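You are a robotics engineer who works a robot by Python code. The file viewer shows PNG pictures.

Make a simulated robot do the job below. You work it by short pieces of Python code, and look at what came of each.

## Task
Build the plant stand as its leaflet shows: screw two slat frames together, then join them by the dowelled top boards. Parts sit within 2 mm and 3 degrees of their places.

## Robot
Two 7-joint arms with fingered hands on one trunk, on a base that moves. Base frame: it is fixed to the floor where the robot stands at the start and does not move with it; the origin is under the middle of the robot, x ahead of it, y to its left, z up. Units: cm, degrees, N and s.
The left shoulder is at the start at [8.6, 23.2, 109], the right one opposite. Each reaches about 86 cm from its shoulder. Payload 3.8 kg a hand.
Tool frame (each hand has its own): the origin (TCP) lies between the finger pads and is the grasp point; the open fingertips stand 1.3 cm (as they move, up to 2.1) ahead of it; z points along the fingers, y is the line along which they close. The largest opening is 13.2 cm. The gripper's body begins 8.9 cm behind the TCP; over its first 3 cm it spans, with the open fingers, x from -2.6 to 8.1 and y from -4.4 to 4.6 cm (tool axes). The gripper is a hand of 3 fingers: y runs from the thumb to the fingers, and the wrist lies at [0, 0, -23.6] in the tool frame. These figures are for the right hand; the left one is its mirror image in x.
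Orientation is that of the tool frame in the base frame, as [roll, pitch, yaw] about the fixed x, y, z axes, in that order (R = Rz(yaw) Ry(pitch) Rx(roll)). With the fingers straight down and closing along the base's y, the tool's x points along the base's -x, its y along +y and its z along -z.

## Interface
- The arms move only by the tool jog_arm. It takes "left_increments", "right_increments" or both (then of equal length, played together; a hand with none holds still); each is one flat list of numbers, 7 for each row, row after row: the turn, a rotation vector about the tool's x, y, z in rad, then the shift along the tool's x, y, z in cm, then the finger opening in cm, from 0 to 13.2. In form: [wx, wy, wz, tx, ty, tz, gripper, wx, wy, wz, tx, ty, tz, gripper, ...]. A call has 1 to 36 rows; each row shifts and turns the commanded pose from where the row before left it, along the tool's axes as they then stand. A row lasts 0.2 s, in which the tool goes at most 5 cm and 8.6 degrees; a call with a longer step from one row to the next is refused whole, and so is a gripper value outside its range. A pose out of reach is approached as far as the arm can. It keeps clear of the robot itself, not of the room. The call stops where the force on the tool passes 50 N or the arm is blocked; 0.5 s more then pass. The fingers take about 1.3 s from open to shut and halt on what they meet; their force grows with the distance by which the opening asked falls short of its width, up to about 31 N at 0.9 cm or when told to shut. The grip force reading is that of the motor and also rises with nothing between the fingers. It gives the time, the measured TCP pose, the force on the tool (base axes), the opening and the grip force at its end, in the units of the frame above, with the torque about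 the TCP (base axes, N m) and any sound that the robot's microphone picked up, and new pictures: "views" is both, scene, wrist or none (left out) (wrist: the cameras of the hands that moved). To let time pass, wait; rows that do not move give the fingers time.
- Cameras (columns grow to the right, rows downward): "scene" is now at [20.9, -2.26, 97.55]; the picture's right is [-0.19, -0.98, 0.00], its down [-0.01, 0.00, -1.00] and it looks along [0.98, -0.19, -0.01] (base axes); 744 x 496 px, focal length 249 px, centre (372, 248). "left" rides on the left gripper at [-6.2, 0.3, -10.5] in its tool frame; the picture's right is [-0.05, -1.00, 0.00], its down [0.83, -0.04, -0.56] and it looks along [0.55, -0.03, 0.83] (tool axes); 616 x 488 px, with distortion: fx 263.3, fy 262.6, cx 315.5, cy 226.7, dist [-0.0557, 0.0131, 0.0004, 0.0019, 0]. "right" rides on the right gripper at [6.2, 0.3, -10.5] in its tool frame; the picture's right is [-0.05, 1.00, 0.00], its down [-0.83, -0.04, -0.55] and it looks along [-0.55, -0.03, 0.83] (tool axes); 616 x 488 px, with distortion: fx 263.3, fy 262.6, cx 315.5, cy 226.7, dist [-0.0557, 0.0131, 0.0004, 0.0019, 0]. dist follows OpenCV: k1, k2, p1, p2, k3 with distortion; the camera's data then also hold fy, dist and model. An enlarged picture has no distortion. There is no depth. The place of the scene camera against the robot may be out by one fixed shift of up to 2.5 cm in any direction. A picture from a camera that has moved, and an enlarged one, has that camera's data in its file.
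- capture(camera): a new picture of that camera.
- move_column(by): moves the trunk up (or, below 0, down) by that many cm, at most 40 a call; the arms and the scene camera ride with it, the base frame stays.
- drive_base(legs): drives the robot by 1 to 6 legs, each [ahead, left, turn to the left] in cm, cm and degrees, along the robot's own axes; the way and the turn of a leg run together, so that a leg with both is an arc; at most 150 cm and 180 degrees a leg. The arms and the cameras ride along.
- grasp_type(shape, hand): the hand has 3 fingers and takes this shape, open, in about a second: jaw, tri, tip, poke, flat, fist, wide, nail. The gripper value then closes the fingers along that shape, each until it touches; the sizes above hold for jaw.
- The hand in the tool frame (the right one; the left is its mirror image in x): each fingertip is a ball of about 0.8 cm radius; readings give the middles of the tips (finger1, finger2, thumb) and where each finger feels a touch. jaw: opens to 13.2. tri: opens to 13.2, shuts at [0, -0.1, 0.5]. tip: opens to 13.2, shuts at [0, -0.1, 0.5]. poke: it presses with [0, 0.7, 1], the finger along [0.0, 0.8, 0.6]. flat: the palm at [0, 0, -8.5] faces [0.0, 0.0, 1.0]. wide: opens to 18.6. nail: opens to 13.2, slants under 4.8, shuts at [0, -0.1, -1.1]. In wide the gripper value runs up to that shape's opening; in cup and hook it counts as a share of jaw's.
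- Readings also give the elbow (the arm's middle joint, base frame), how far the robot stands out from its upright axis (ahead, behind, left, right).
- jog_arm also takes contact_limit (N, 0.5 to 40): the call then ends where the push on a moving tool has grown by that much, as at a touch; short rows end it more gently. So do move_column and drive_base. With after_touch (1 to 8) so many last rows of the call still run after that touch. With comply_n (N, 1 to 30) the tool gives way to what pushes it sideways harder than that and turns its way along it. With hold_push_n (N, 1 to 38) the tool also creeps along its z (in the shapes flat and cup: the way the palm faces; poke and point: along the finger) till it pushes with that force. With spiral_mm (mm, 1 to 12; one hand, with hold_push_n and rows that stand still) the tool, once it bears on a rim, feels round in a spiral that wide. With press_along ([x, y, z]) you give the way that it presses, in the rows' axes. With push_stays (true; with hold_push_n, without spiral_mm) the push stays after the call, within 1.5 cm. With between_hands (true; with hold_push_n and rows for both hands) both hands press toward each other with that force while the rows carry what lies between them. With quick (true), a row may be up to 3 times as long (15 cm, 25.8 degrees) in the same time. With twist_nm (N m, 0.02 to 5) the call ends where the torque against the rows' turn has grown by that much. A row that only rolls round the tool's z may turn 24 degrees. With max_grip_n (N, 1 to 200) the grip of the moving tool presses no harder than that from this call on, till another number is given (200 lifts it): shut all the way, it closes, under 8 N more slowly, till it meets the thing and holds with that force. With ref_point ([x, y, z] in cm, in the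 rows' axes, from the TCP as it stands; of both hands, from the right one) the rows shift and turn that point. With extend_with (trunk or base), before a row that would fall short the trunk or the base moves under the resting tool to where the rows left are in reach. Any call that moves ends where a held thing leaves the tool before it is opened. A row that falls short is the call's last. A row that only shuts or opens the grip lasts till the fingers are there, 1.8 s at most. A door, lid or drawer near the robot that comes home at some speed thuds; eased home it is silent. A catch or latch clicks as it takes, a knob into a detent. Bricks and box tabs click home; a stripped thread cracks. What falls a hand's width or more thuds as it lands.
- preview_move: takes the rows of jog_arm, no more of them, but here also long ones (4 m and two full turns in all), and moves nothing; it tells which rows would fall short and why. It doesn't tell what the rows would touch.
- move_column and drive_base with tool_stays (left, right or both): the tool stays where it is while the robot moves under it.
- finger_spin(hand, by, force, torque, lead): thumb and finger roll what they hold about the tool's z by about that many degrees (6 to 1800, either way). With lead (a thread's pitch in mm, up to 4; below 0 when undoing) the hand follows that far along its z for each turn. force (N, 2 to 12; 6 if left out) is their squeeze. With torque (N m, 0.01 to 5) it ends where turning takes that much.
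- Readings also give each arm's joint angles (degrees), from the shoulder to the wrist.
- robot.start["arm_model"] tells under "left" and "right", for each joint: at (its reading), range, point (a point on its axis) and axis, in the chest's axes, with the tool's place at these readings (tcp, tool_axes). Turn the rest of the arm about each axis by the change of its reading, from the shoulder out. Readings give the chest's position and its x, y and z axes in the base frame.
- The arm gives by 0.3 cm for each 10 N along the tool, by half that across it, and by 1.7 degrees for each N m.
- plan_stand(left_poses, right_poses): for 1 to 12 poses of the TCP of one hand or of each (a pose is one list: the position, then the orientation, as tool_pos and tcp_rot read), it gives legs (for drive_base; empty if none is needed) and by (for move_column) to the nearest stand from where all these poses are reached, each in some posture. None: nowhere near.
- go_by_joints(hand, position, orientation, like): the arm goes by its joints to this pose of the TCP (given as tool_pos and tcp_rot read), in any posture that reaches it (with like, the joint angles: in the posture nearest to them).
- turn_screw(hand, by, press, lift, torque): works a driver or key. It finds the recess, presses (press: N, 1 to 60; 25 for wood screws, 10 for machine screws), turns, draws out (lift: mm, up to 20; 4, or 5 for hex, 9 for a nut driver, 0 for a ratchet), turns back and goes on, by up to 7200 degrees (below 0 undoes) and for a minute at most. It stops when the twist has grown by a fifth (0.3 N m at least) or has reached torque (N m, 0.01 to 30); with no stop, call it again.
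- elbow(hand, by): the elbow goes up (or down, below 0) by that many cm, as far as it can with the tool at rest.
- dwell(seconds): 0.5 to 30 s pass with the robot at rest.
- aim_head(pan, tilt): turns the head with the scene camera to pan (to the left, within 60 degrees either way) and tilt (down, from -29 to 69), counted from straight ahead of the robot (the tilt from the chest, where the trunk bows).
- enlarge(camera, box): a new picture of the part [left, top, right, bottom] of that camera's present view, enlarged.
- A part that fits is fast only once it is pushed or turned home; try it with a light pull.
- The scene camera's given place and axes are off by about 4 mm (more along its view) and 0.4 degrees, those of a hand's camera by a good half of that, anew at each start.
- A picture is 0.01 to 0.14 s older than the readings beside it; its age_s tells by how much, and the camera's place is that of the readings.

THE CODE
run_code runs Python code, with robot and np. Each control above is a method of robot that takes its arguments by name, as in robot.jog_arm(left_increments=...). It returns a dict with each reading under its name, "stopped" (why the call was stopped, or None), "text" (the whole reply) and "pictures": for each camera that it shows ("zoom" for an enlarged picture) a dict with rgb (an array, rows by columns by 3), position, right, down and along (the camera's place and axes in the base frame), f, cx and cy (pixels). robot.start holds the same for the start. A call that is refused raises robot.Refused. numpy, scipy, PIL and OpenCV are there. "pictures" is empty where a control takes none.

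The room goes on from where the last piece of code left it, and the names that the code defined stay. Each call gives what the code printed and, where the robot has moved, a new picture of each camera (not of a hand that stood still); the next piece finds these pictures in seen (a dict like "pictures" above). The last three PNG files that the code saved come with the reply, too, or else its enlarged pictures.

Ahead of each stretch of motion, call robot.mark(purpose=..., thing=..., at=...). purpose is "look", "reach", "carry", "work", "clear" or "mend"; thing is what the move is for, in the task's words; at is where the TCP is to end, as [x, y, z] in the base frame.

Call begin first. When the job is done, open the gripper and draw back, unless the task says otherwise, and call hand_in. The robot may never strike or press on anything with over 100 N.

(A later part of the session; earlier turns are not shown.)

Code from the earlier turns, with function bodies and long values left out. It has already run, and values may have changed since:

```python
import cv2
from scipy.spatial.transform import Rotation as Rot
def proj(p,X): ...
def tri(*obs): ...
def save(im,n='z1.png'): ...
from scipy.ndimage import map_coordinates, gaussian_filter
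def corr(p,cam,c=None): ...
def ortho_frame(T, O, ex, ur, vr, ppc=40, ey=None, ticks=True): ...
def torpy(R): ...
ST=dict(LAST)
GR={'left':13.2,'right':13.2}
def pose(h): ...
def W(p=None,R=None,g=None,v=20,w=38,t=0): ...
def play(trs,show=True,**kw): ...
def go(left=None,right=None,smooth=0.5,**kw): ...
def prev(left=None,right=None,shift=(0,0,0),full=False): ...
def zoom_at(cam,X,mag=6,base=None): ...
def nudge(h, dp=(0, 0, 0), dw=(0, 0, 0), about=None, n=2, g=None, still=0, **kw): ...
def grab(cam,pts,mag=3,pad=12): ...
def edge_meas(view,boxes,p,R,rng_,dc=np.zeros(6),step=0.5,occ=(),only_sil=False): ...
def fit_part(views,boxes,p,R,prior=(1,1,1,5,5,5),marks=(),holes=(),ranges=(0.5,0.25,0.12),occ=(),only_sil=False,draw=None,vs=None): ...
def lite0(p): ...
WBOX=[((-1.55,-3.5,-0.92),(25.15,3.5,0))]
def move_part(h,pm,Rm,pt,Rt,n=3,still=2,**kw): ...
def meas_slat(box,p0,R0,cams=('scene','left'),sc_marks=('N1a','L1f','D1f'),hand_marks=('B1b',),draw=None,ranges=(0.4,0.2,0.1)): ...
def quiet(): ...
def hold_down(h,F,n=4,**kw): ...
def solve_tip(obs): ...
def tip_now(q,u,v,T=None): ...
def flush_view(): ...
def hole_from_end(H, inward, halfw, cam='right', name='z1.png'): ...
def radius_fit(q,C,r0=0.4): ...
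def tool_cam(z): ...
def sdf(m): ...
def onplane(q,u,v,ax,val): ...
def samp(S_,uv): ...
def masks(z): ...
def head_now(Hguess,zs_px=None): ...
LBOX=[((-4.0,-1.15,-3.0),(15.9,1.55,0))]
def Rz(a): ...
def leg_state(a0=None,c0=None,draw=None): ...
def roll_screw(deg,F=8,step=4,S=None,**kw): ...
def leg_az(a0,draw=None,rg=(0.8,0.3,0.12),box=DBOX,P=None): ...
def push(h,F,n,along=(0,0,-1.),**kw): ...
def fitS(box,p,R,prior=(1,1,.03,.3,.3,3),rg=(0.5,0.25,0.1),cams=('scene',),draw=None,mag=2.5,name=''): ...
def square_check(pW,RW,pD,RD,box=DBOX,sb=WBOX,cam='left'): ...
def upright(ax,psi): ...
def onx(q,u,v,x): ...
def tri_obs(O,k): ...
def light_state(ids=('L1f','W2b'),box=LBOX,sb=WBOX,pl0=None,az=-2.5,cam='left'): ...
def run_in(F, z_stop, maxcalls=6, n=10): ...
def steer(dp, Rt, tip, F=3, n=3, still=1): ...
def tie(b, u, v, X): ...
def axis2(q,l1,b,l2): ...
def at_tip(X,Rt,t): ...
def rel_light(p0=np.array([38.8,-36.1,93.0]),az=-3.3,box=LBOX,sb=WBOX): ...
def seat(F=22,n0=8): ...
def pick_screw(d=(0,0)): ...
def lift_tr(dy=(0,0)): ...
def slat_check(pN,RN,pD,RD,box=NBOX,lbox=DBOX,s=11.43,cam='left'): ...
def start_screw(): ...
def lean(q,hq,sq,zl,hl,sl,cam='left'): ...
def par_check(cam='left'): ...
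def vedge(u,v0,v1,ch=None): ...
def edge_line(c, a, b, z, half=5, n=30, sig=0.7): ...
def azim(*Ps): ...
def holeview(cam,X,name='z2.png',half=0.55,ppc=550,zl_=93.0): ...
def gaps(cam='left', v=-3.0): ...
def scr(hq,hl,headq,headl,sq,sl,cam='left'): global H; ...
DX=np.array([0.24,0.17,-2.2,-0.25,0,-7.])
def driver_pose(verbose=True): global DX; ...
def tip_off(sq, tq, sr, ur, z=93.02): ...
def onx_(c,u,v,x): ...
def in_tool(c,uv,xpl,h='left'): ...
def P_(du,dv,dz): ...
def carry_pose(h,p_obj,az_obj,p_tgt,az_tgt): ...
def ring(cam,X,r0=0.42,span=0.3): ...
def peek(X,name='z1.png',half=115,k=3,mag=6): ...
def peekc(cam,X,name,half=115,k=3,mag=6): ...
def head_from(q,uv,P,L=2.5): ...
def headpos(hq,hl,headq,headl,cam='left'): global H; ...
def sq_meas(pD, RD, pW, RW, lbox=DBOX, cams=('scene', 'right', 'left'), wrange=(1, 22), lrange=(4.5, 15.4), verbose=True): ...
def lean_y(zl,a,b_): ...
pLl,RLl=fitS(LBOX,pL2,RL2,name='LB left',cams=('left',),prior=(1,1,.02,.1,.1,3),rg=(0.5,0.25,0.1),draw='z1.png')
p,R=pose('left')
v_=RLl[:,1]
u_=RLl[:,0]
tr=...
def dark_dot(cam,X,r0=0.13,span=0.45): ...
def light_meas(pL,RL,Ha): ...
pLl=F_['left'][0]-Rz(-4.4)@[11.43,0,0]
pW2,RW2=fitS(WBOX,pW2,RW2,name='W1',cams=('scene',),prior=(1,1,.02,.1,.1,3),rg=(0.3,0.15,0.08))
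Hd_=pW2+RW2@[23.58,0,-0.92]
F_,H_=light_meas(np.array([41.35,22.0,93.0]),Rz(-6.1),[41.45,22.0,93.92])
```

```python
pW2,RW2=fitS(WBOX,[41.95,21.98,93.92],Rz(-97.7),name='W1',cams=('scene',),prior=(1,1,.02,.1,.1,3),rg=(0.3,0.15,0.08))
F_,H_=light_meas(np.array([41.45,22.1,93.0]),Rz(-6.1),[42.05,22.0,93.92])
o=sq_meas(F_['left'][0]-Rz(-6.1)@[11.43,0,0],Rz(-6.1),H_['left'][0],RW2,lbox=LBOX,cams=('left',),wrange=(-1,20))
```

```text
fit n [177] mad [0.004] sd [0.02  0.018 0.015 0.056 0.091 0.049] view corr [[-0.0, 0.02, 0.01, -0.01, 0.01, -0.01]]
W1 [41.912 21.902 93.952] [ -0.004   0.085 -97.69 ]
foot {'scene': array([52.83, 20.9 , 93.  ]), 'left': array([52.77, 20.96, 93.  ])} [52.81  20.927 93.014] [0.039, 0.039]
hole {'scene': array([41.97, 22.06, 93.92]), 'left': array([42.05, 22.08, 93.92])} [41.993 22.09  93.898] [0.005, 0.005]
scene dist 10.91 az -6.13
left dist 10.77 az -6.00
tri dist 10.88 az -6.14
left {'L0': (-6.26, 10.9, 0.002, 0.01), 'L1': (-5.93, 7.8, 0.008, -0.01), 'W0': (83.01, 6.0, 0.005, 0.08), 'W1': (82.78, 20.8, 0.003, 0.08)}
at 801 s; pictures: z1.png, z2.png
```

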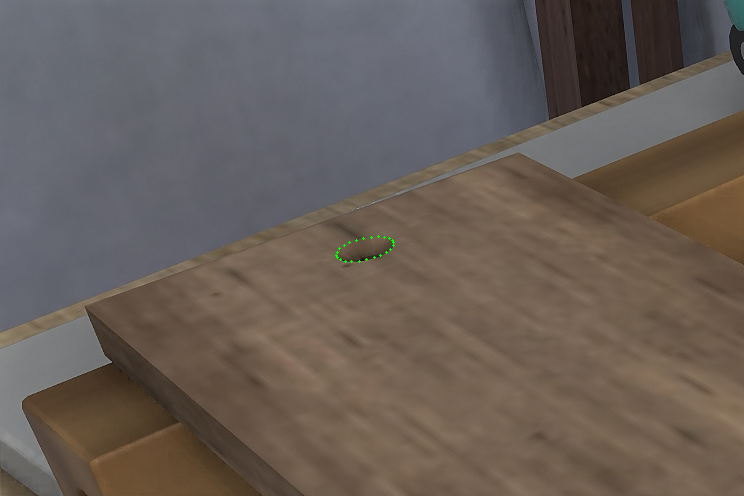

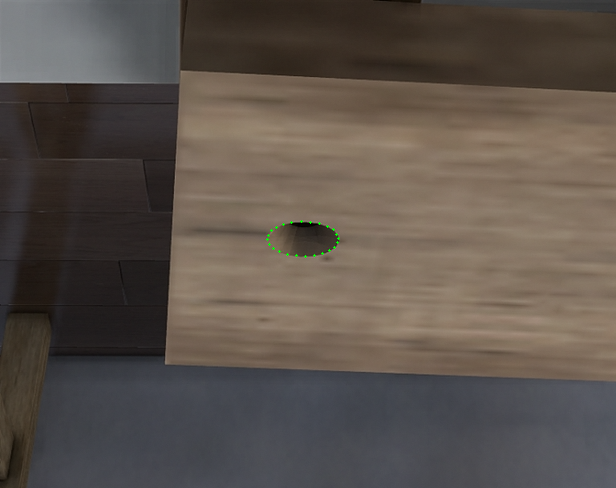

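```python
import inspect
print(ST.keys())
print(pose('left'), pose('right'))
```

```text
dict_keys(['left_joint angles', 'right_joint angles', 'chest position', 'chest axes', 'left_tool_pos', 'left_tcp_rot', 'right_tool_pos', 'right_tcp_rot', 'left_grip_width', 'right_grip_width', 'stopped', 'text', 'time_s', 'left_force', 'left_wrist_torque', 'left_grasp_force', 'left_shape', 'left_fingertips', 'left_elbow', 'right_force', 'right_wrist_torque', 'right_grasp_force', 'right_shape', 'right_fingertips', 'right_elbow', 'trunk travel left (down, up)', 'robot x, y, heading', 'stands out', 'head pan, tilt', "right joints allow a turn about the tool's z of", 'left_mean force', 'right_mean force', 'right_touch', "left joints allow a turn about the tool's z of", 'left_touch', 'stopped in row 6 (left hand)', 'stopped in row 7 (left hand)', 'stopped in row 8 (left hand)', 'left_still pressing with', 'turned', 'cut short', 'stopped in row 9 (right hand)', 'right_still pressing with', 'stopped in row 3 (right hand)', 'stopped in row 4 (right hand)', 'heard', 'stopped in row 8 (right hand)', 'stopped in row 5 (right hand)', 'stopped in row 5 (left hand)', 'stopped in row 4 (left hand)', 'stopped in row 6 (right hand)', 'stopped in row 3 (left hand)'])
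(array([54.45, 20.6 , 92.32]), array([[-0.997,  0.08 , -0.006],
       [ 0.08 ,  0.997, -0.005],
       [ 0.005, -0.005, -1.   ]])) (array([ 38.69,  -1.51, 106.93]), array([[ 0.   , -1.   ,  0.016],
       [-0.999, -0.001, -0.042],
       [ 0.042, -0.016, -0.999]]))
at 801 s; pictures: none, as the robot has not moved
```

```python
from PIL import Image
for c in ['scene','left','right']:
    r=robot.capture(camera=c)
    Image.fromarray(r['pictures'][c]['rgb']).save(f'c_{c}.png')
print(ST['text'])
```

```text
time_s: 800.9
left_tool_pos: [54.45, 20.6, 92.32]
left_tcp_rot: [-179.7, -0.3, 175.4]
left_force: [0.3, -0.1, 0.4]
left_wrist_torque: [0.05, -0.03, 0.0]
left_grip_width: 2.29
left_grasp_force: 31.1
left_shape: jaw
left_fingertips: [[-1.21, 1.9, 0.53], [1.14, 1.96, 0.53], [-0.01, -1.81, 0.34]]
left_touch: [[-1.14, 1.22, 0.58], [1.21, 1.44, 0.55], [0.07, -1.32, 0.29]]
left_joint angles: [67.9, 65.5, -58.2, 98.3, -94.8, 89.6, -48.6]
left_elbow: [31.63, 40.26, 116.4]
right_tool_pos: [38.69, -1.51, 106.93]
right_tcp_rot: [-179.1, -2.4, -90.0]
right_force: [-0.1, -0.2, 2.9]
right_still pressing with: 5
right_wrist_torque: [-0.03, -0.04, 0.17]
right_grip_width: 3.75
right_grasp_force: 30.2
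right_shape: jaw
right_fingertips: [[1.2, 2.53, 0.45], [-1.21, 2.8, 0.58], [0.03, -2.58, 0.25]]
right_touch: [[1.1, 1.94, 0.51], [-1.26, 2.28, 0.61], [0.12, -2.07, 0.28]]
right_joint angles: [112.8, 28.7, -73.6, 104.8, -71.9, 89.7, 100.1]
right_elbow: [40.74, -30.37, 131.09]
left joints allow a turn about the tool's z of: [120.0, -220.0]
trunk travel left (down, up): [-48.3, -0.2]
robot x, y, heading: [8.36, -7.6, 0.0]
stands out: [55.5, 28.0, 54.4, 31.2]
chest position: [5.9, -7.32, 118.42]
chest axes: [[0.9937, 0.0026, -0.1122], [-0.0026, 1.0, 0.0001], [0.1122, 0.0002, 0.9937]]
head pan, tilt: [30.1, 28.1]
at 801 s; pictures: c_scene.png, c_left.png, c_right.png
```

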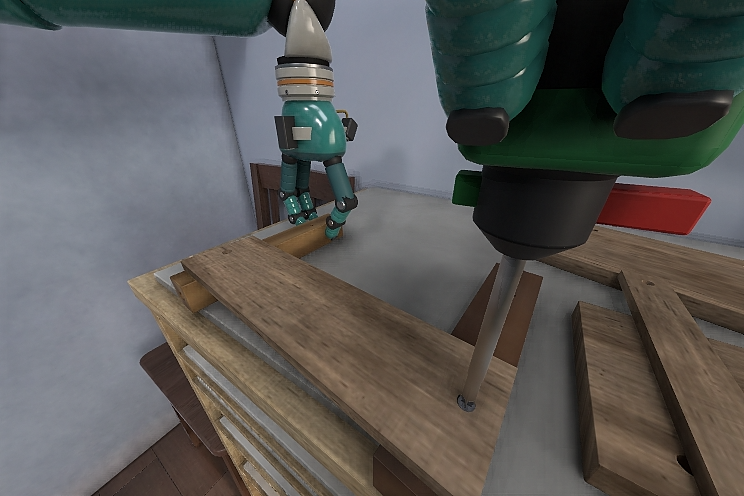

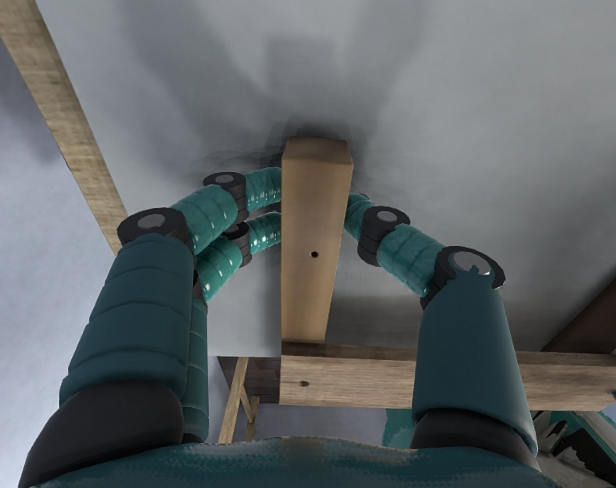

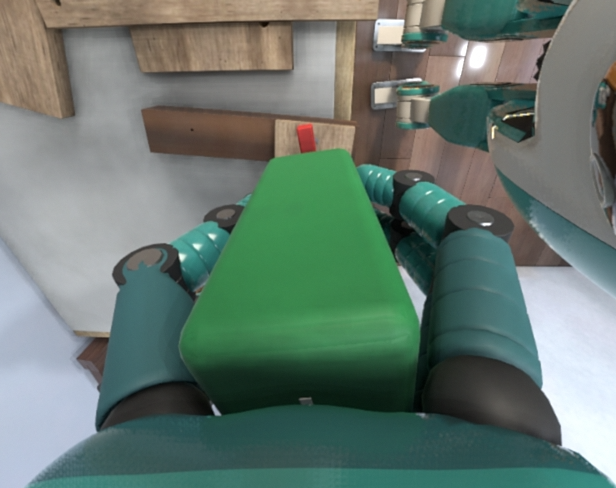

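```python
RL2=Rz(-6.1); pL2=np.array([52.81,20.93,93.0])-RL2@[11.43,0,0]
print(pL2,pW2,torpy(RW2), LBOX, WBOX)
F,Hh=light_meas(pL2,RL2,np.array([41.95,22.05,93.92]))
o=sq_meas(pL2,RL2,pW2,RW2,lbox=LBOX,cams=('scene','left'))
```

```text
[41.445 22.145 93.   ] [41.912 21.902 93.952] [ -0.004   0.085 -97.69 ] [((-4.0, -1.15, -3.0), (15.9, 1.55, 0))] [((-1.55, -3.5, -0.92), (25.15, 3.5, 0))]
foot {'scene': array([52.84, 20.9 , 93.  ]), 'left': array([52.76, 20.96, 93.  ])} [52.815 20.927 93.02 ] [0.043, 0.043]
hole {'scene': array([41.98, 22.07, 93.92]), 'left': array([42.05, 22.09, 93.92])} [41.997 22.095 93.9  ] [0.003, 0.003]
scene dist 10.92 az -6.13
left dist 10.77 az -6.01
tri dist 10.88 az -6.16
scene {'L0': (-5.16, 5.2, 0.003, 0.11), 'L1': (-5.19, 10.3, 0.005, 0.03), 'W0': (82.27, 21.1, 0.001, 0.01), 'W1': (82.14, 19.9, 0.002, 0.03)}
left {'L0': (-6.27, 10.9, 0.002, 0.03), 'L1': (-6.07, 10.6, 0.001, 0.0), 'W0': (82.96, 20.8, 0.005, 0.24), 'W1': (82.79, 17.8, 0.003, 0.2)}
at 801 s; pictures: z1.png, z2.png
```

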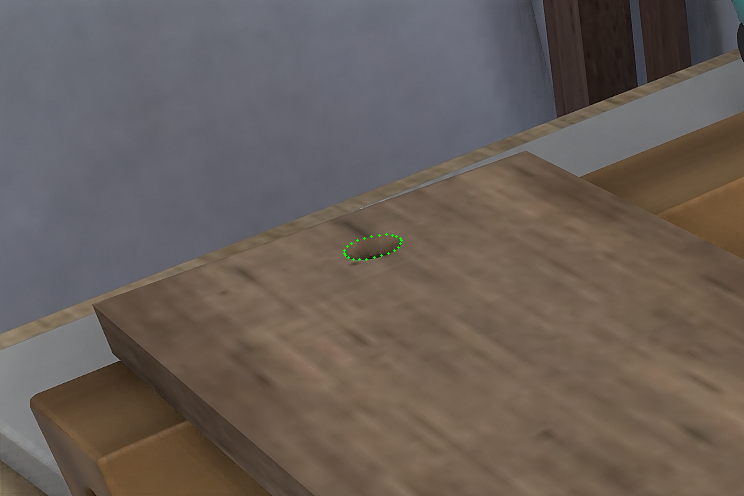

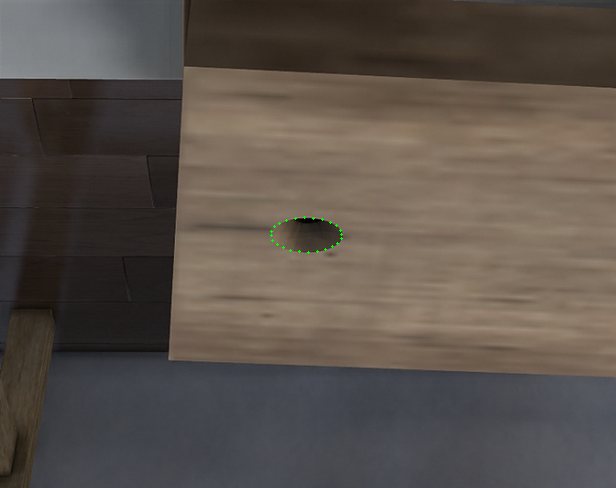

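```python
p,R=pose('left')
u=Rz(-7.6)@[1,0,0]; v=Rz(-7.6)@[0,1,0]
top=pL2.copy(); tgt=np.array([42.0,22.09,93.0])
def legpose(d,a):
    Q=Rz(a); return top+d+Q@(p-top), Q@R
dtot=tgt-top; print(dtot,dtot@u,dtot@v)
tr=[(p,R,0)]
for a in np.linspace(0,1,4)[1:]:
    pp,RR=legpose(a*(0.5*dtot-1.1*v),-0.65*a); tr.append((pp,RR,0))
for a in np.linspace(0,1,4)[1:]:
    pp,RR=legpose((0.5*dtot-1.1*v)+a*(0.5*dtot+1.15*v),-0.65-0.65*a); tr.append((pp,RR,0))
tr.append(tr[-1])
robot.mark(purpose='carry',thing='light leg of frame 2',at=list(map(float,tr[-1][0])))
r=play({'left':tr})
RL2=Rz(-7.4); pL2=tgt.copy()
F,Hh=light_meas(pL2,RL2,np.array([42.0,22.09,93.92]))
o=sq_meas(pL2,RL2,pW2,RW2,lbox=LBOX,cams=('scene','left'))
```

```text
[ 0.555 -0.055  0.   ] 0.557625821653185 0.019320967171283107
t=802.8 stopped=None
 left pos [54.97, 20.45, 92.26] rot [-179.8, -0.1, 174.3] F [0.1, -0.8, -0.6] T [0.02, 0.0, 0.07] w 2.28 gf 31.2 q [68.3, 64.5, -58.5, 97.2, -95.2, 89.8, -49.7] elb [31.95, 39.86, 116.32]
  left joints allow a turn about the tool's z of: [120.0, -220.0]
  left_touch: [[-1.07, 1.23, 0.55], [1.24, 1.41, 0.45], [-0.02, -1.27, 0.31]]
  right_still pressing with: 5
  right_touch: [[1.07, 2.01, 0.51], [-1.15, 2.19, 0.58], [-0.03, -2.09, 0.3]]
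  left err [-0.004  0.15  -0.06 ] 0.30 deg
foot {'scene': array([53.09, 20.48, 93.  ]), 'left': array([53.22, 20.48, 93.  ])} [53.164 20.504 92.958] [0.031, 0.031]
hole {'scene': array([42.26, 21.94, 93.92]), 'left': array([42.28, 21.84, 93.92])} [42.24  21.861 93.93 ] [0.031, 0.031]
scene dist 10.93 az -7.69
left dist 11.03 az -7.10
tri dist 11.01 az -7.08
scene {'L0': (-6.12, 5.6, 0.004, -0.06), 'L1': (-6.22, 10.6, 0.003, -0.15), 'W0': (81.57, 21.4, 0.003, 0.16), 'W1': (81.49, 18.3, 0.003, 0.17)}
left {'L0': (-6.57, 9.9, 0.006, -0.15), 'L1': (-8.27, 8.8, 0.027, -0.1), 'W0': (82.14, 3.0, 0.003, 0.32), 'W1': (82.09, 3.0, 0.002, 0.31)}
at 803 s; pictures: scene, left, z1.png, z2.png
```

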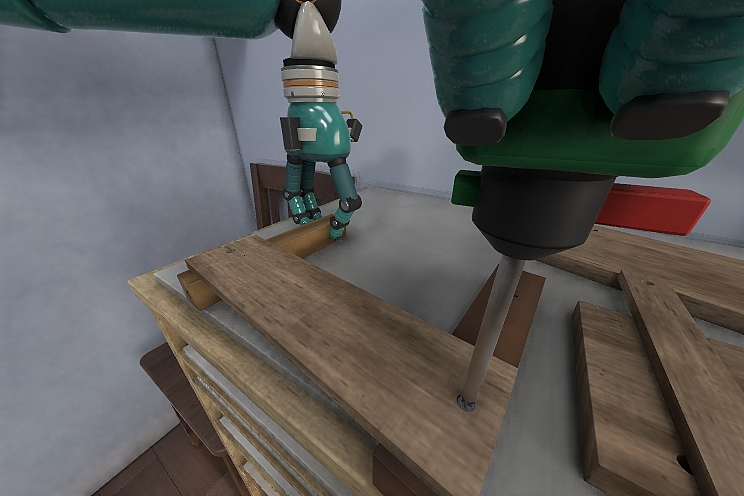

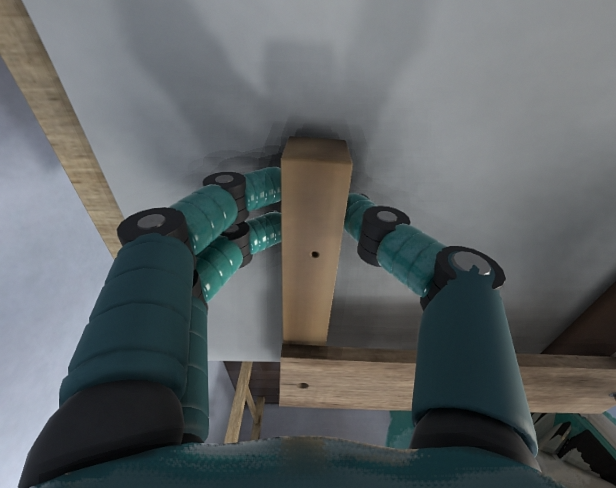

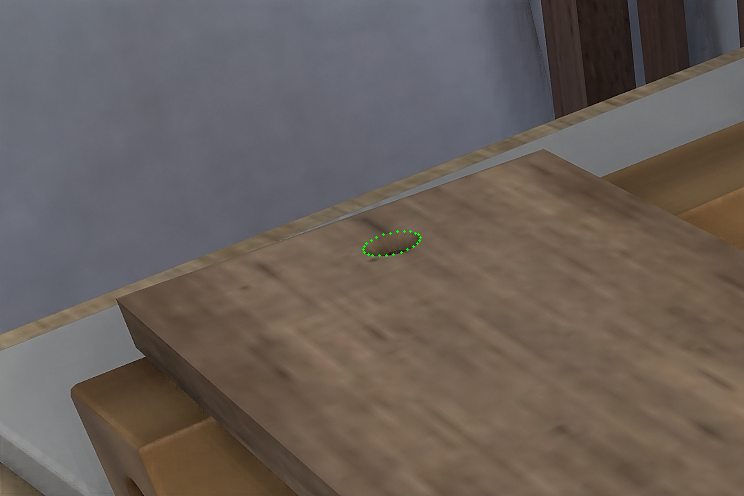

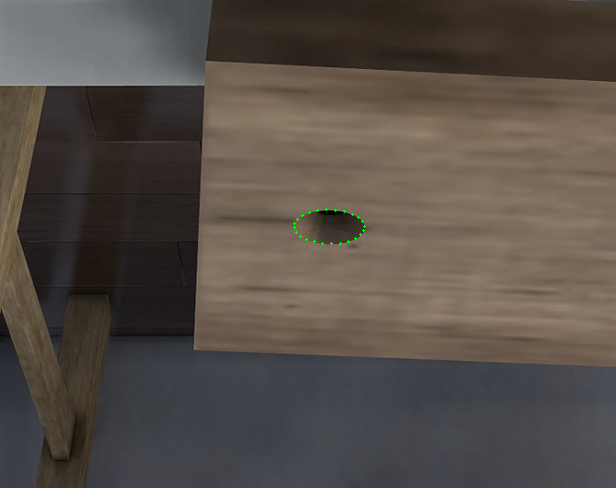

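```python
print(DX)
print(pose('right'))
```

```text
[ 0.384  0.118 -2.064 -0.293 -2.555 -4.644]
(array([ 38.68,  -1.48, 106.92]), array([[ 0.   , -1.   ,  0.014],
       [-0.999, -0.001, -0.044],
       [ 0.044, -0.014, -0.999]]))
at 803 s; pictures: none, as the robot has not moved
```

```python
tip,ax=driver_pose()
p,R=pose('right'); print('tip now',p+R@tip, 'axis',R@ax)
S1=np.array([38.76,-1.45,93.92]); u=Rz(-8.47)@[1,0,0]; v=Rz(-8.47)@[0,1,0]
stop=S1+13*v+(3.5+0.32)*u; stop[2]=92.7; print(stop)
Ru=upright(ax,270)
wps=[W(p+[0,0,1.2],R,v=8),W(at_tip(stop+0.9*u+[0,0,2.6],Ru,tip),Ru,v=16),W(at_tip(stop+0.6*u,Ru,tip),Ru,v=8)]
print(prev(right=wps))
```

```text
driver shift [ 0.44   0.101 -2.41  -0.12  -2.383 -4.127] tip [-0.402 -0.161 13.219] axis deg [-2.197 -0.632] rms 0.88
tip now [39.025 -1.655 93.699] axis [ 0.025 -0.005 -1.   ]
[44.453 10.846 92.7  ]
every row is in reach
right fingertips at the last pose, as now bent (base frame): [[42.5, 9.8, 105.3], [42.3, 12.2, 105.1], [47.6, 11.0, 105.3]]
{'stopped': None, 'text': 'every row is in reach\nright fingertips at the last pose, as now bent (base frame): [[42.5, 9.8, 105.3], [42.3, 12.2, 105.1], [47.6, 11.0, 105.3]]', 'every row is in reach': '', 'right fingertips at the last pose, as now bent (base frame)': [[42.5, 9.8, 105.3], [42.3, 12.2, 105.1], [47.6, 11.0, 105.3]], 'pictures': {}}
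at 803 s; pictures: scene, 2840_zoom.png
```

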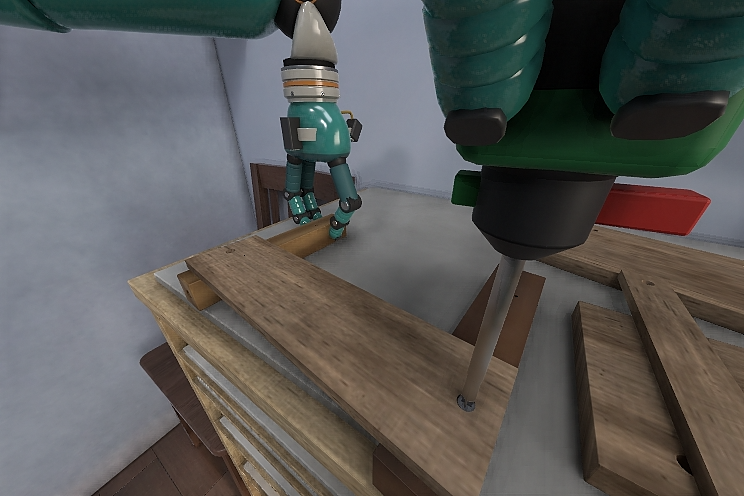

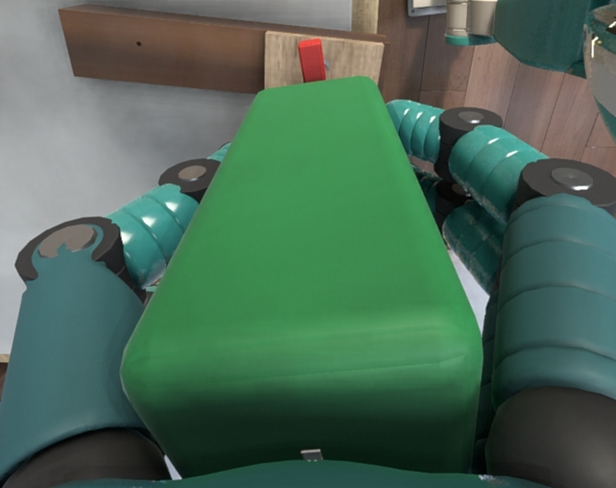

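```python
p,R=pose('right'); tip=R.T@(np.array([38.76,-1.45,93.68])-p); print(tip)
ax=tip-np.array([0.1,0.1,0]); ax=np.array([np.radians(-2.6),np.radians(-0.1),1.0]); ax/=np.linalg.norm(ax)
Ru=upright(ax,270)
wps=[W(p+[0,0,1.4],R,v=8),W(at_tip(stop+1.0*u+[0,0,2.6],Ru,tip),Ru,v=16),W(at_tip(stop+0.6*u,Ru,tip),Ru,v=8)]
robot.mark(purpose='mend',thing='wide slat of frame 2',at=list(map(float,wps[-1]['p'])))
r=go(right=wps)
p,R=pose('right'); T=p+R@tip; print('tip',T)
peek(T+[0,0,1],'z3.png',half=200,k=2)
Ha=np.array([42.25,21.88,93.92])
for cam in('scene','left'):
    X,c,im=ring(cam,Ha,span=0.3); print(cam,X)
```

```text
[-0.607  0.105 13.226]
t=806.0 stopped=None
 right pos [45.07, 10.8, 105.69] rot [-179.9, -2.6, -89.9] F [0.1, -0.1, -3.2] T [0.0, 0.01, -0.02] w 3.72 gf 30.9 q [116.6, 5.1, -76.4, 63.9, -73.7, 92.2, 82.9] elb [38.78, -17.24, 128.62]
  right joints allow a turn about the tool's z of: [90.0, -250.0]
  left_touch: [[-1.1, 1.28, 0.47], [1.15, 1.36, 0.44], [0.1, -1.32, 0.29]]
  right_touch: [[1.07, 2.0, 0.51], [-1.17, 2.25, 0.57], [0.01, -2.14, 0.35]]
  right err [-0.104  0.05  -0.25 ] 0.23 deg
tip [44.988 10.807 92.45 ]
scene [42.28 22.   93.92]
left [42.31  21.918 93.92 ]
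at 807 s; pictures: scene, right, z3.png
```

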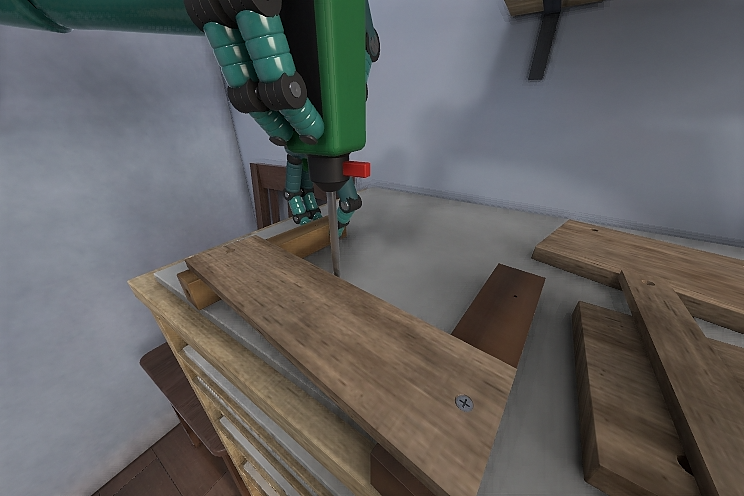

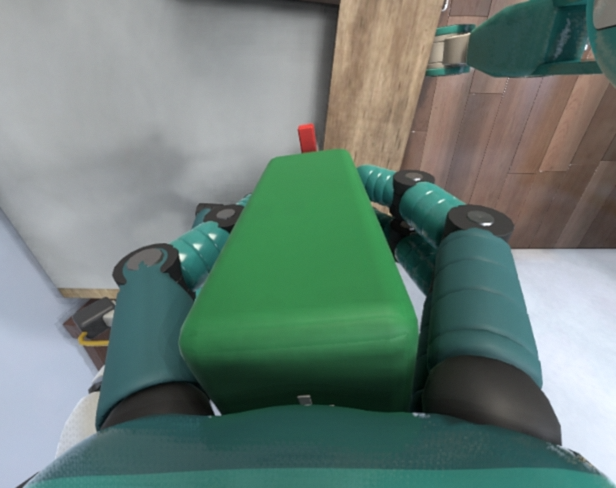

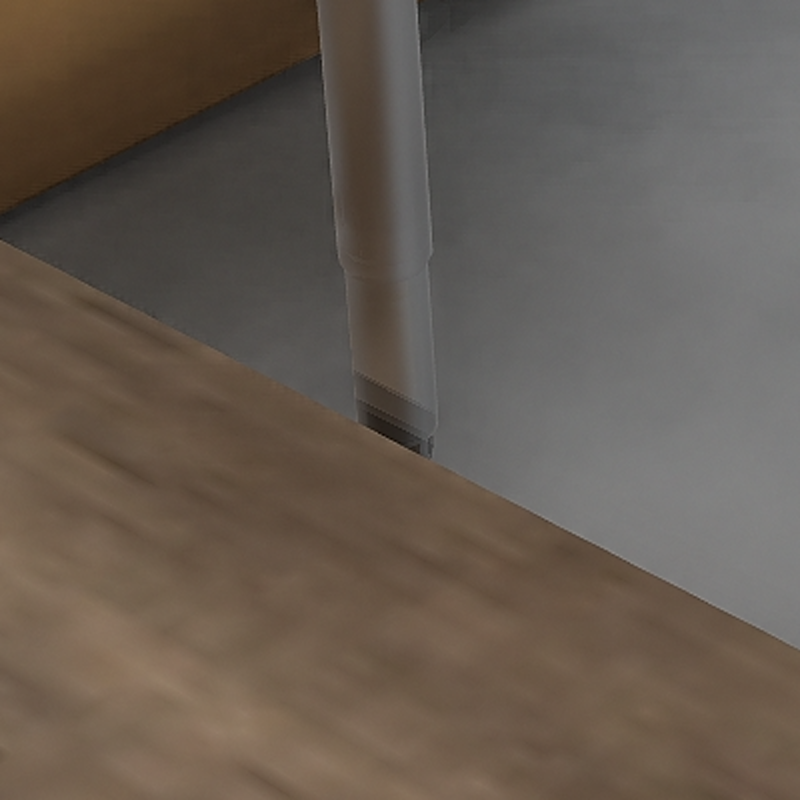

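```python
r=nudge('right',-0.66*u,n=4,still=1)
def hm():
    global Ha
    out={}
    for cam in('scene','left'):
        X,c,im=ring(cam,Ha,span=0.45); out[cam]=X
    X,c=dark_dot('left',np.array([53.2,20.48,93.0])); d=(X-out['left'])[:2]
    print(out,'foot',X.round(2),'dist %.2f az %.2f'%(np.linalg.norm(d),np.degrees(np.arctan2(d[1],d[0])))); Ha=out['left'].copy(); return out
hm()
```

```text
t=807.6 stopped=None
 right pos [44.44, 10.94, 105.72] rot [-179.7, -2.6, -90.1] F [1.0, 0.7, -2.4] T [0.01, -0.06, 0.02] w 3.72 gf 31.0 q [116.7, 5.3, -76.2, 65.5, -73.7, 91.9, 84.2] elb [38.75, -17.44, 128.77]
  right joints allow a turn about the tool's z of: [90.0, -250.0]
  left_touch: [[-1.02, 1.29, 0.49], [1.19, 1.48, 0.48], [-0.03, -1.3, 0.29]]
  right_touch: [[1.14, 2.02, 0.51], [-1.2, 2.19, 0.55], [0.02, -2.04, 0.22]]
  right err [0.023 0.043 0.03 ] 0.28 deg
{'scene': array([42.01 , 22.022, 93.92 ]), 'left': array([42.048, 21.932, 93.92 ])} foot [53.26 20.5  93.  ] dist 11.30 az -7.28
at 808 s; pictures: scene, right, 2853_zoom.png, 2855_zoom.png, 2857_zoom.png
```

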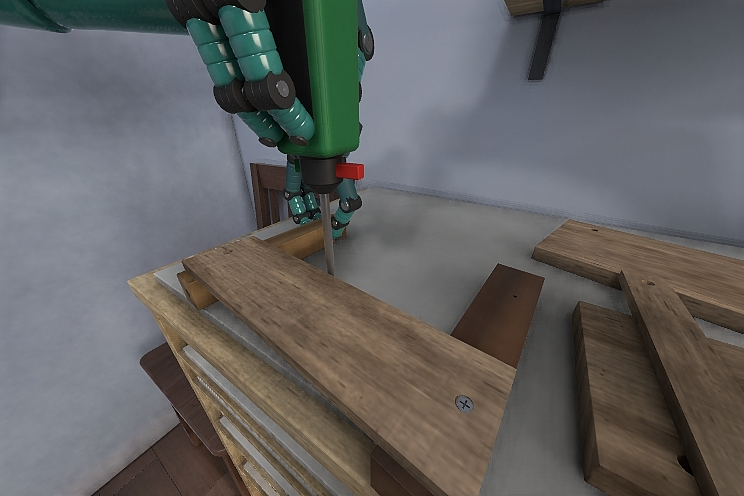

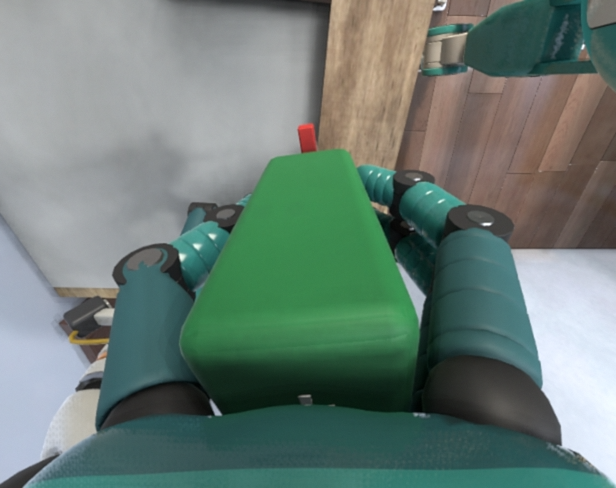

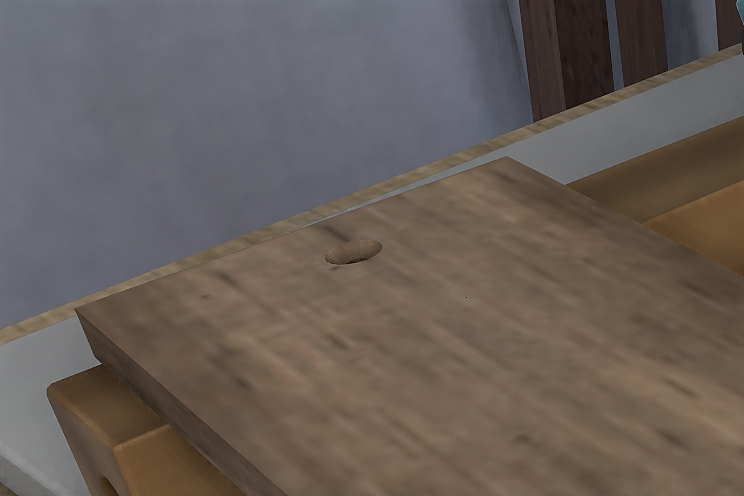

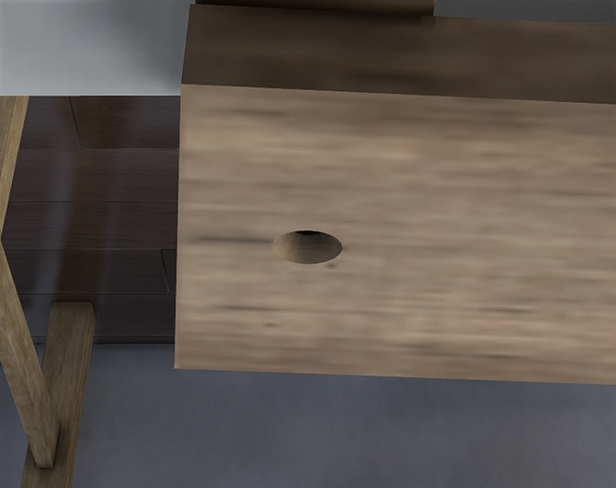

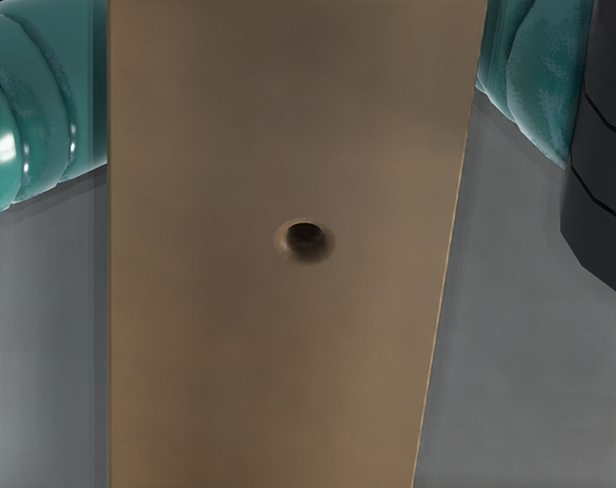

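```python
def overhang():
    cams=[]
    z=zoom_at('scene',np.array([38.6,22.6,93.0]),mag=6); c=corr(z,'scene')
    im=ortho_frame([c],np.array([38.4,22.4,93.0]),[0,-1,0],(-2.2,2.2),(-1.5,1.5),ppc=200,ey=[1,0,0],ticks=True)
    save(im,'z1.png'); return c
c=overhang()
peek(np.array([38.6,22.6,93.0]),'z2.png',half=130,k=4)
```

```text
at 808 s; pictures: z1.png, z2.png
```

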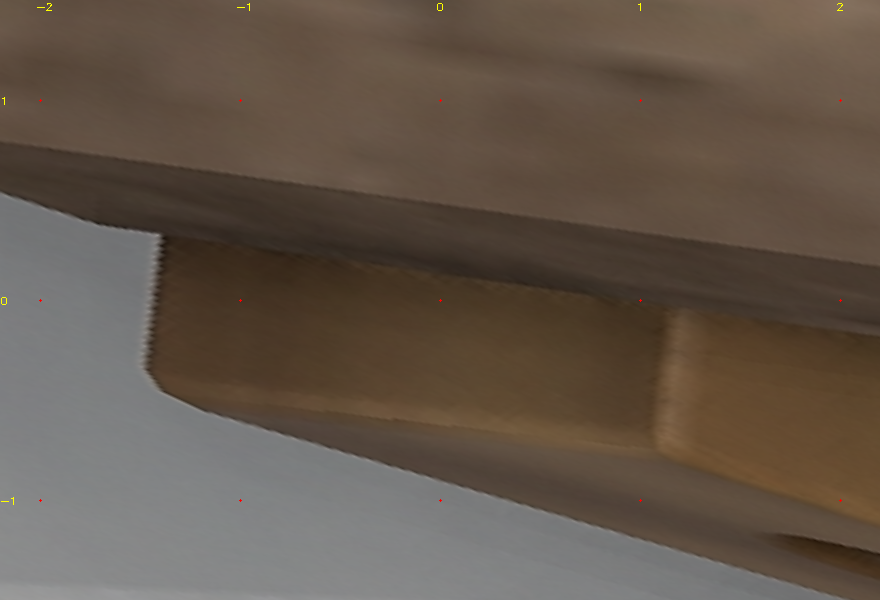

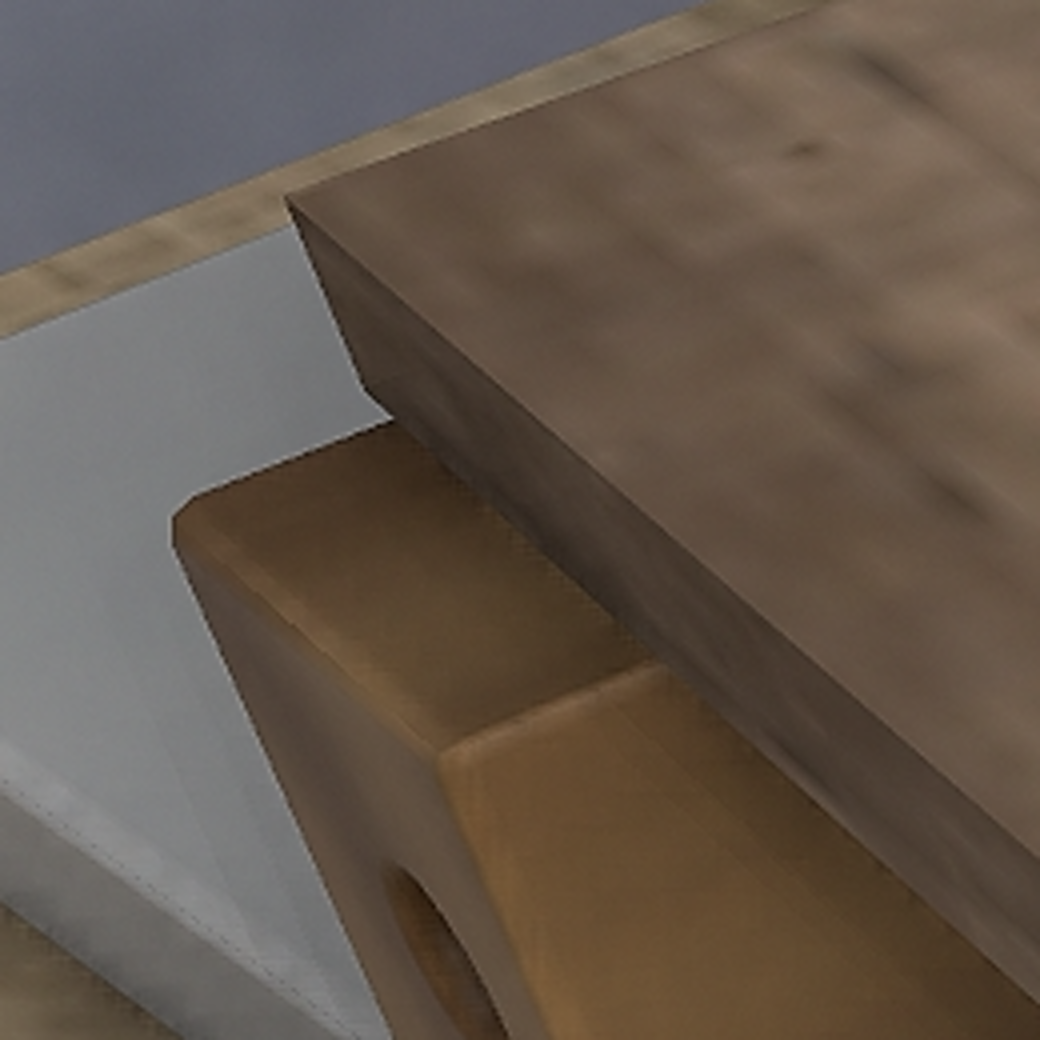

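```python
def ntr(h,dp=(0,0,0),dw=(0,0,0),about=None,n=3,still=1,g=None):
    p,R=pose(h); Q=Rot.from_rotvec(np.radians(dw)); c=p if about is None else np.array(about,float); g=GR[h] if g is None else g
    return [(c+Rot.from_rotvec(Q.as_rotvec()*a).apply(p-c)+a*np.array(dp,float),Rot.from_rotvec(Q.as_rotvec()*a).as_matrix()@R,g) for a in list(np.linspace(0,1,n+1))+[1]*still]
r=play({'right':ntr('right',-0.14*u),'left':ntr('left',dw=(0,0,-1.0),about=(53.2,20.5,93))})
hm(); c=overhang()
```

```text
t=808.7 stopped=None
 right pos [44.32, 11.12, 105.71] rot [-179.8, -2.6, -90.1] F [-0.4, -0.3, -2.6] T [0.0, -0.01, 0.01] w 3.73 gf 30.9 q [116.8, 5.2, -76.2, 65.5, -73.6, 91.9, 84.4] elb [38.75, -17.44, 128.77]
 left pos [55.0, 20.44, 92.27] rot [-179.8, -0.2, 173.7] F [-0.9, -0.8, 0.2] T [0.01, 0.02, 0.05] w 2.28 gf 31.1 q [68.4, 64.4, -58.5, 97.2, -95.2, 89.9, -50.5] elb [32.19, 39.87, 116.01]
  left joints allow a turn about the tool's z of: [120.0, -220.0]
  right joints allow a turn about the tool's z of: [90.0, -250.0]
  left_touch: [[-1.02, 1.31, 0.45], [1.15, 1.44, 0.5], [0.06, -1.28, 0.27]]
  right_touch: [[1.11, 2.05, 0.46], [-1.25, 2.16, 0.61], [-0.05, -2.13, 0.3]]
  right err [ 0.018  0.159 -0.01 ] 0.10 deg
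  left err [0.021 0.021 0.04 ] 0.50 deg
{'scene': array([41.898, 22.06 , 93.92 ]), 'left': array([42.108, 22.   , 93.92 ])} foot [53.25 20.55 93.  ] dist 11.24 az -7.41
at 809 s; pictures: scene, z1.png
```

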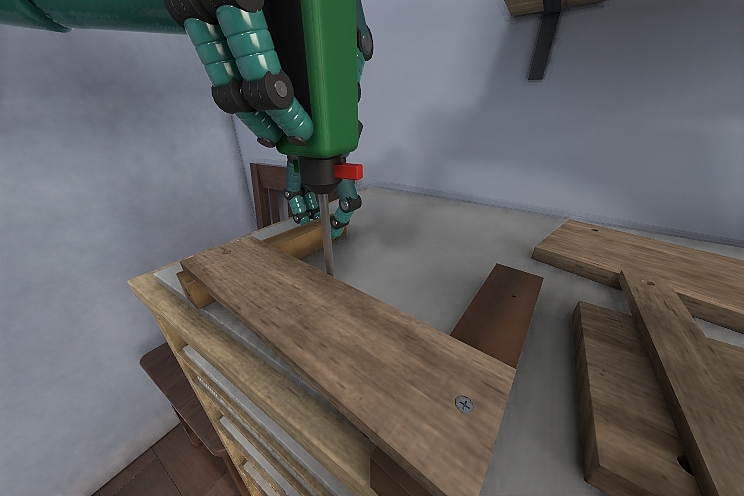

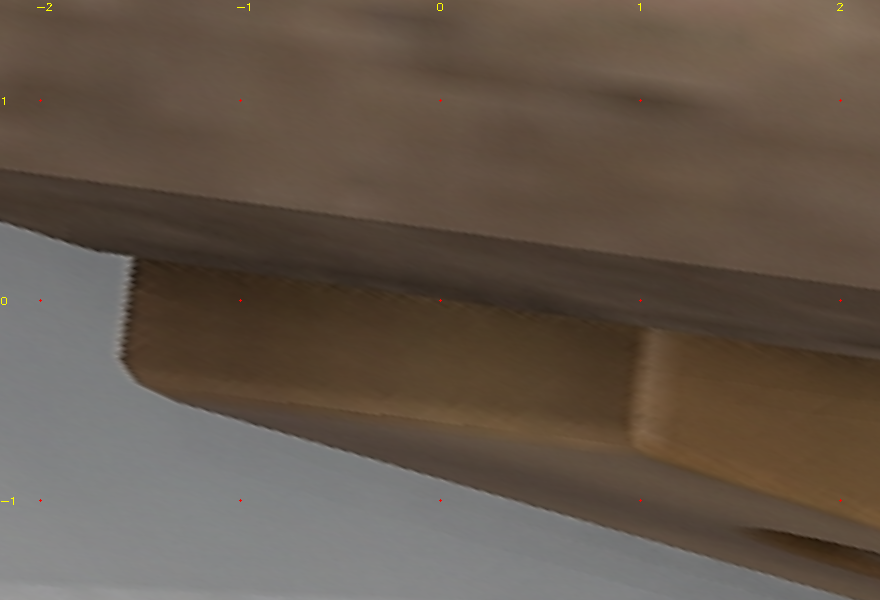

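```python
z=zoom_at('scene',np.array([35.2,0.6,93.0]),mag=4); c=corr(z,'scene')
im=ortho_frame([c],np.array([35.2,0.0,93.0]),[0,-1,0],(-2.2,2.2),(-1.5,1.5),ppc=200,ey=[1,0,0],ticks=True); save(im,'z2.png')
z=zoom_at('left',np.array([45.6,21.6,93.0]),mag=5); c=corr(z,'left')
im=ortho_frame([c],np.array([45.6,21.6,93.0]),[0,-1,0],(-2.2,2.2),(-1.5,1.5),ppc=200,ey=[1,0,0],ticks=True); save(im,'z3.png')
X,c,im=ring('left',np.array([41.93,21.98,93.92]),span=0.2); print(X); save(im,'z1.png')
```

```text
[42.112 21.998 93.92 ]
at 809 s; pictures: z2.png, z3.png, z1.png
```

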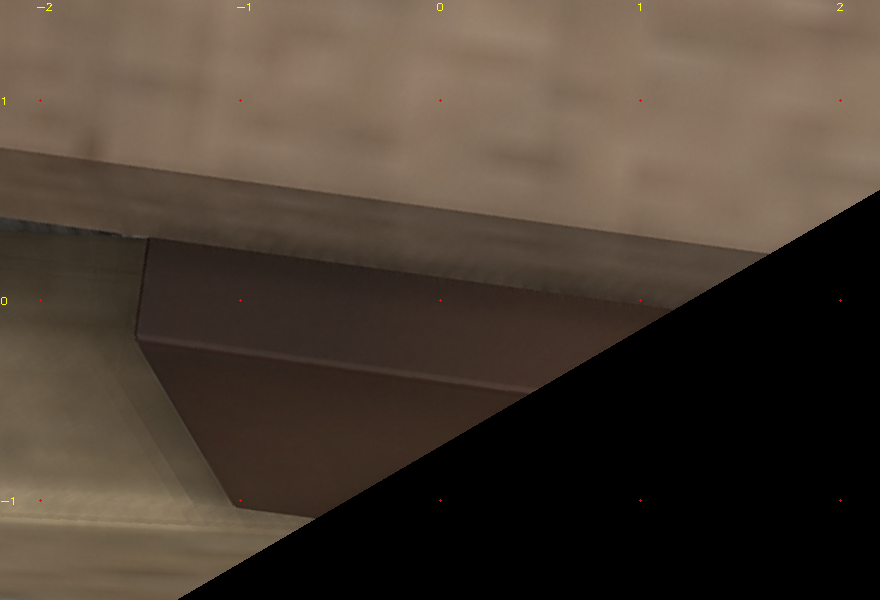

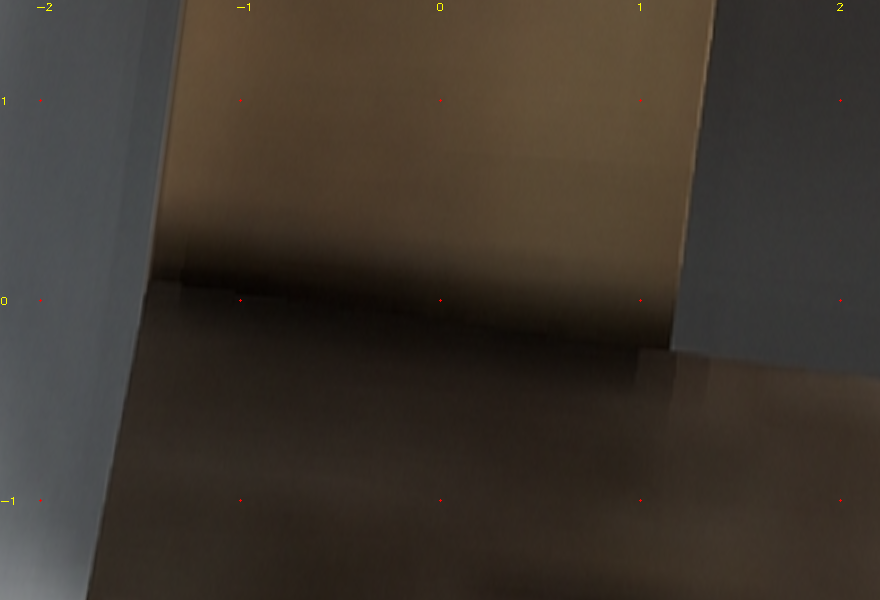

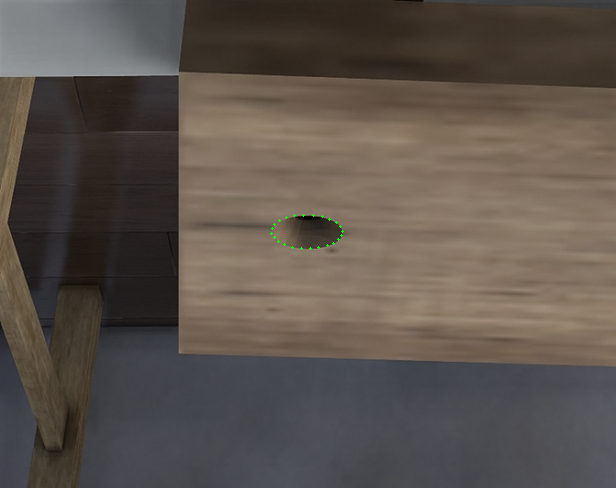

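```python
r=nudge('right',-0.09*u,n=2,still=1)
c=overhang(); X,c,im=ring('scene',np.array([41.85,22.06,93.92]),span=0.2); print(X)
```

```text
t=809.8 stopped=None
 right pos [44.3, 11.05, 105.6] rot [-179.8, -2.6, -90.1] F [0.5, 0.3, -2.5] T [0.01, -0.06, -0.02] w 3.73 gf 31.4 q [116.8, 5.2, -76.2, 65.7, -73.6, 91.8, 84.6] elb [38.75, -17.44, 128.77]
  right joints allow a turn about the tool's z of: [90.0, -250.0]
  left_touch: [[-1.1, 1.25, 0.5], [1.2, 1.42, 0.54], [0.01, -1.34, 0.31]]
  right_touch: [[1.14, 1.98, 0.44], [-1.29, 2.25, 0.66], [-0.08, -2.11, 0.29]]
  right err [ 0.069 -0.083 -0.11 ] 0.00 deg
[41.8   22.048 93.92 ]
at 810 s; pictures: scene, z1.png
```

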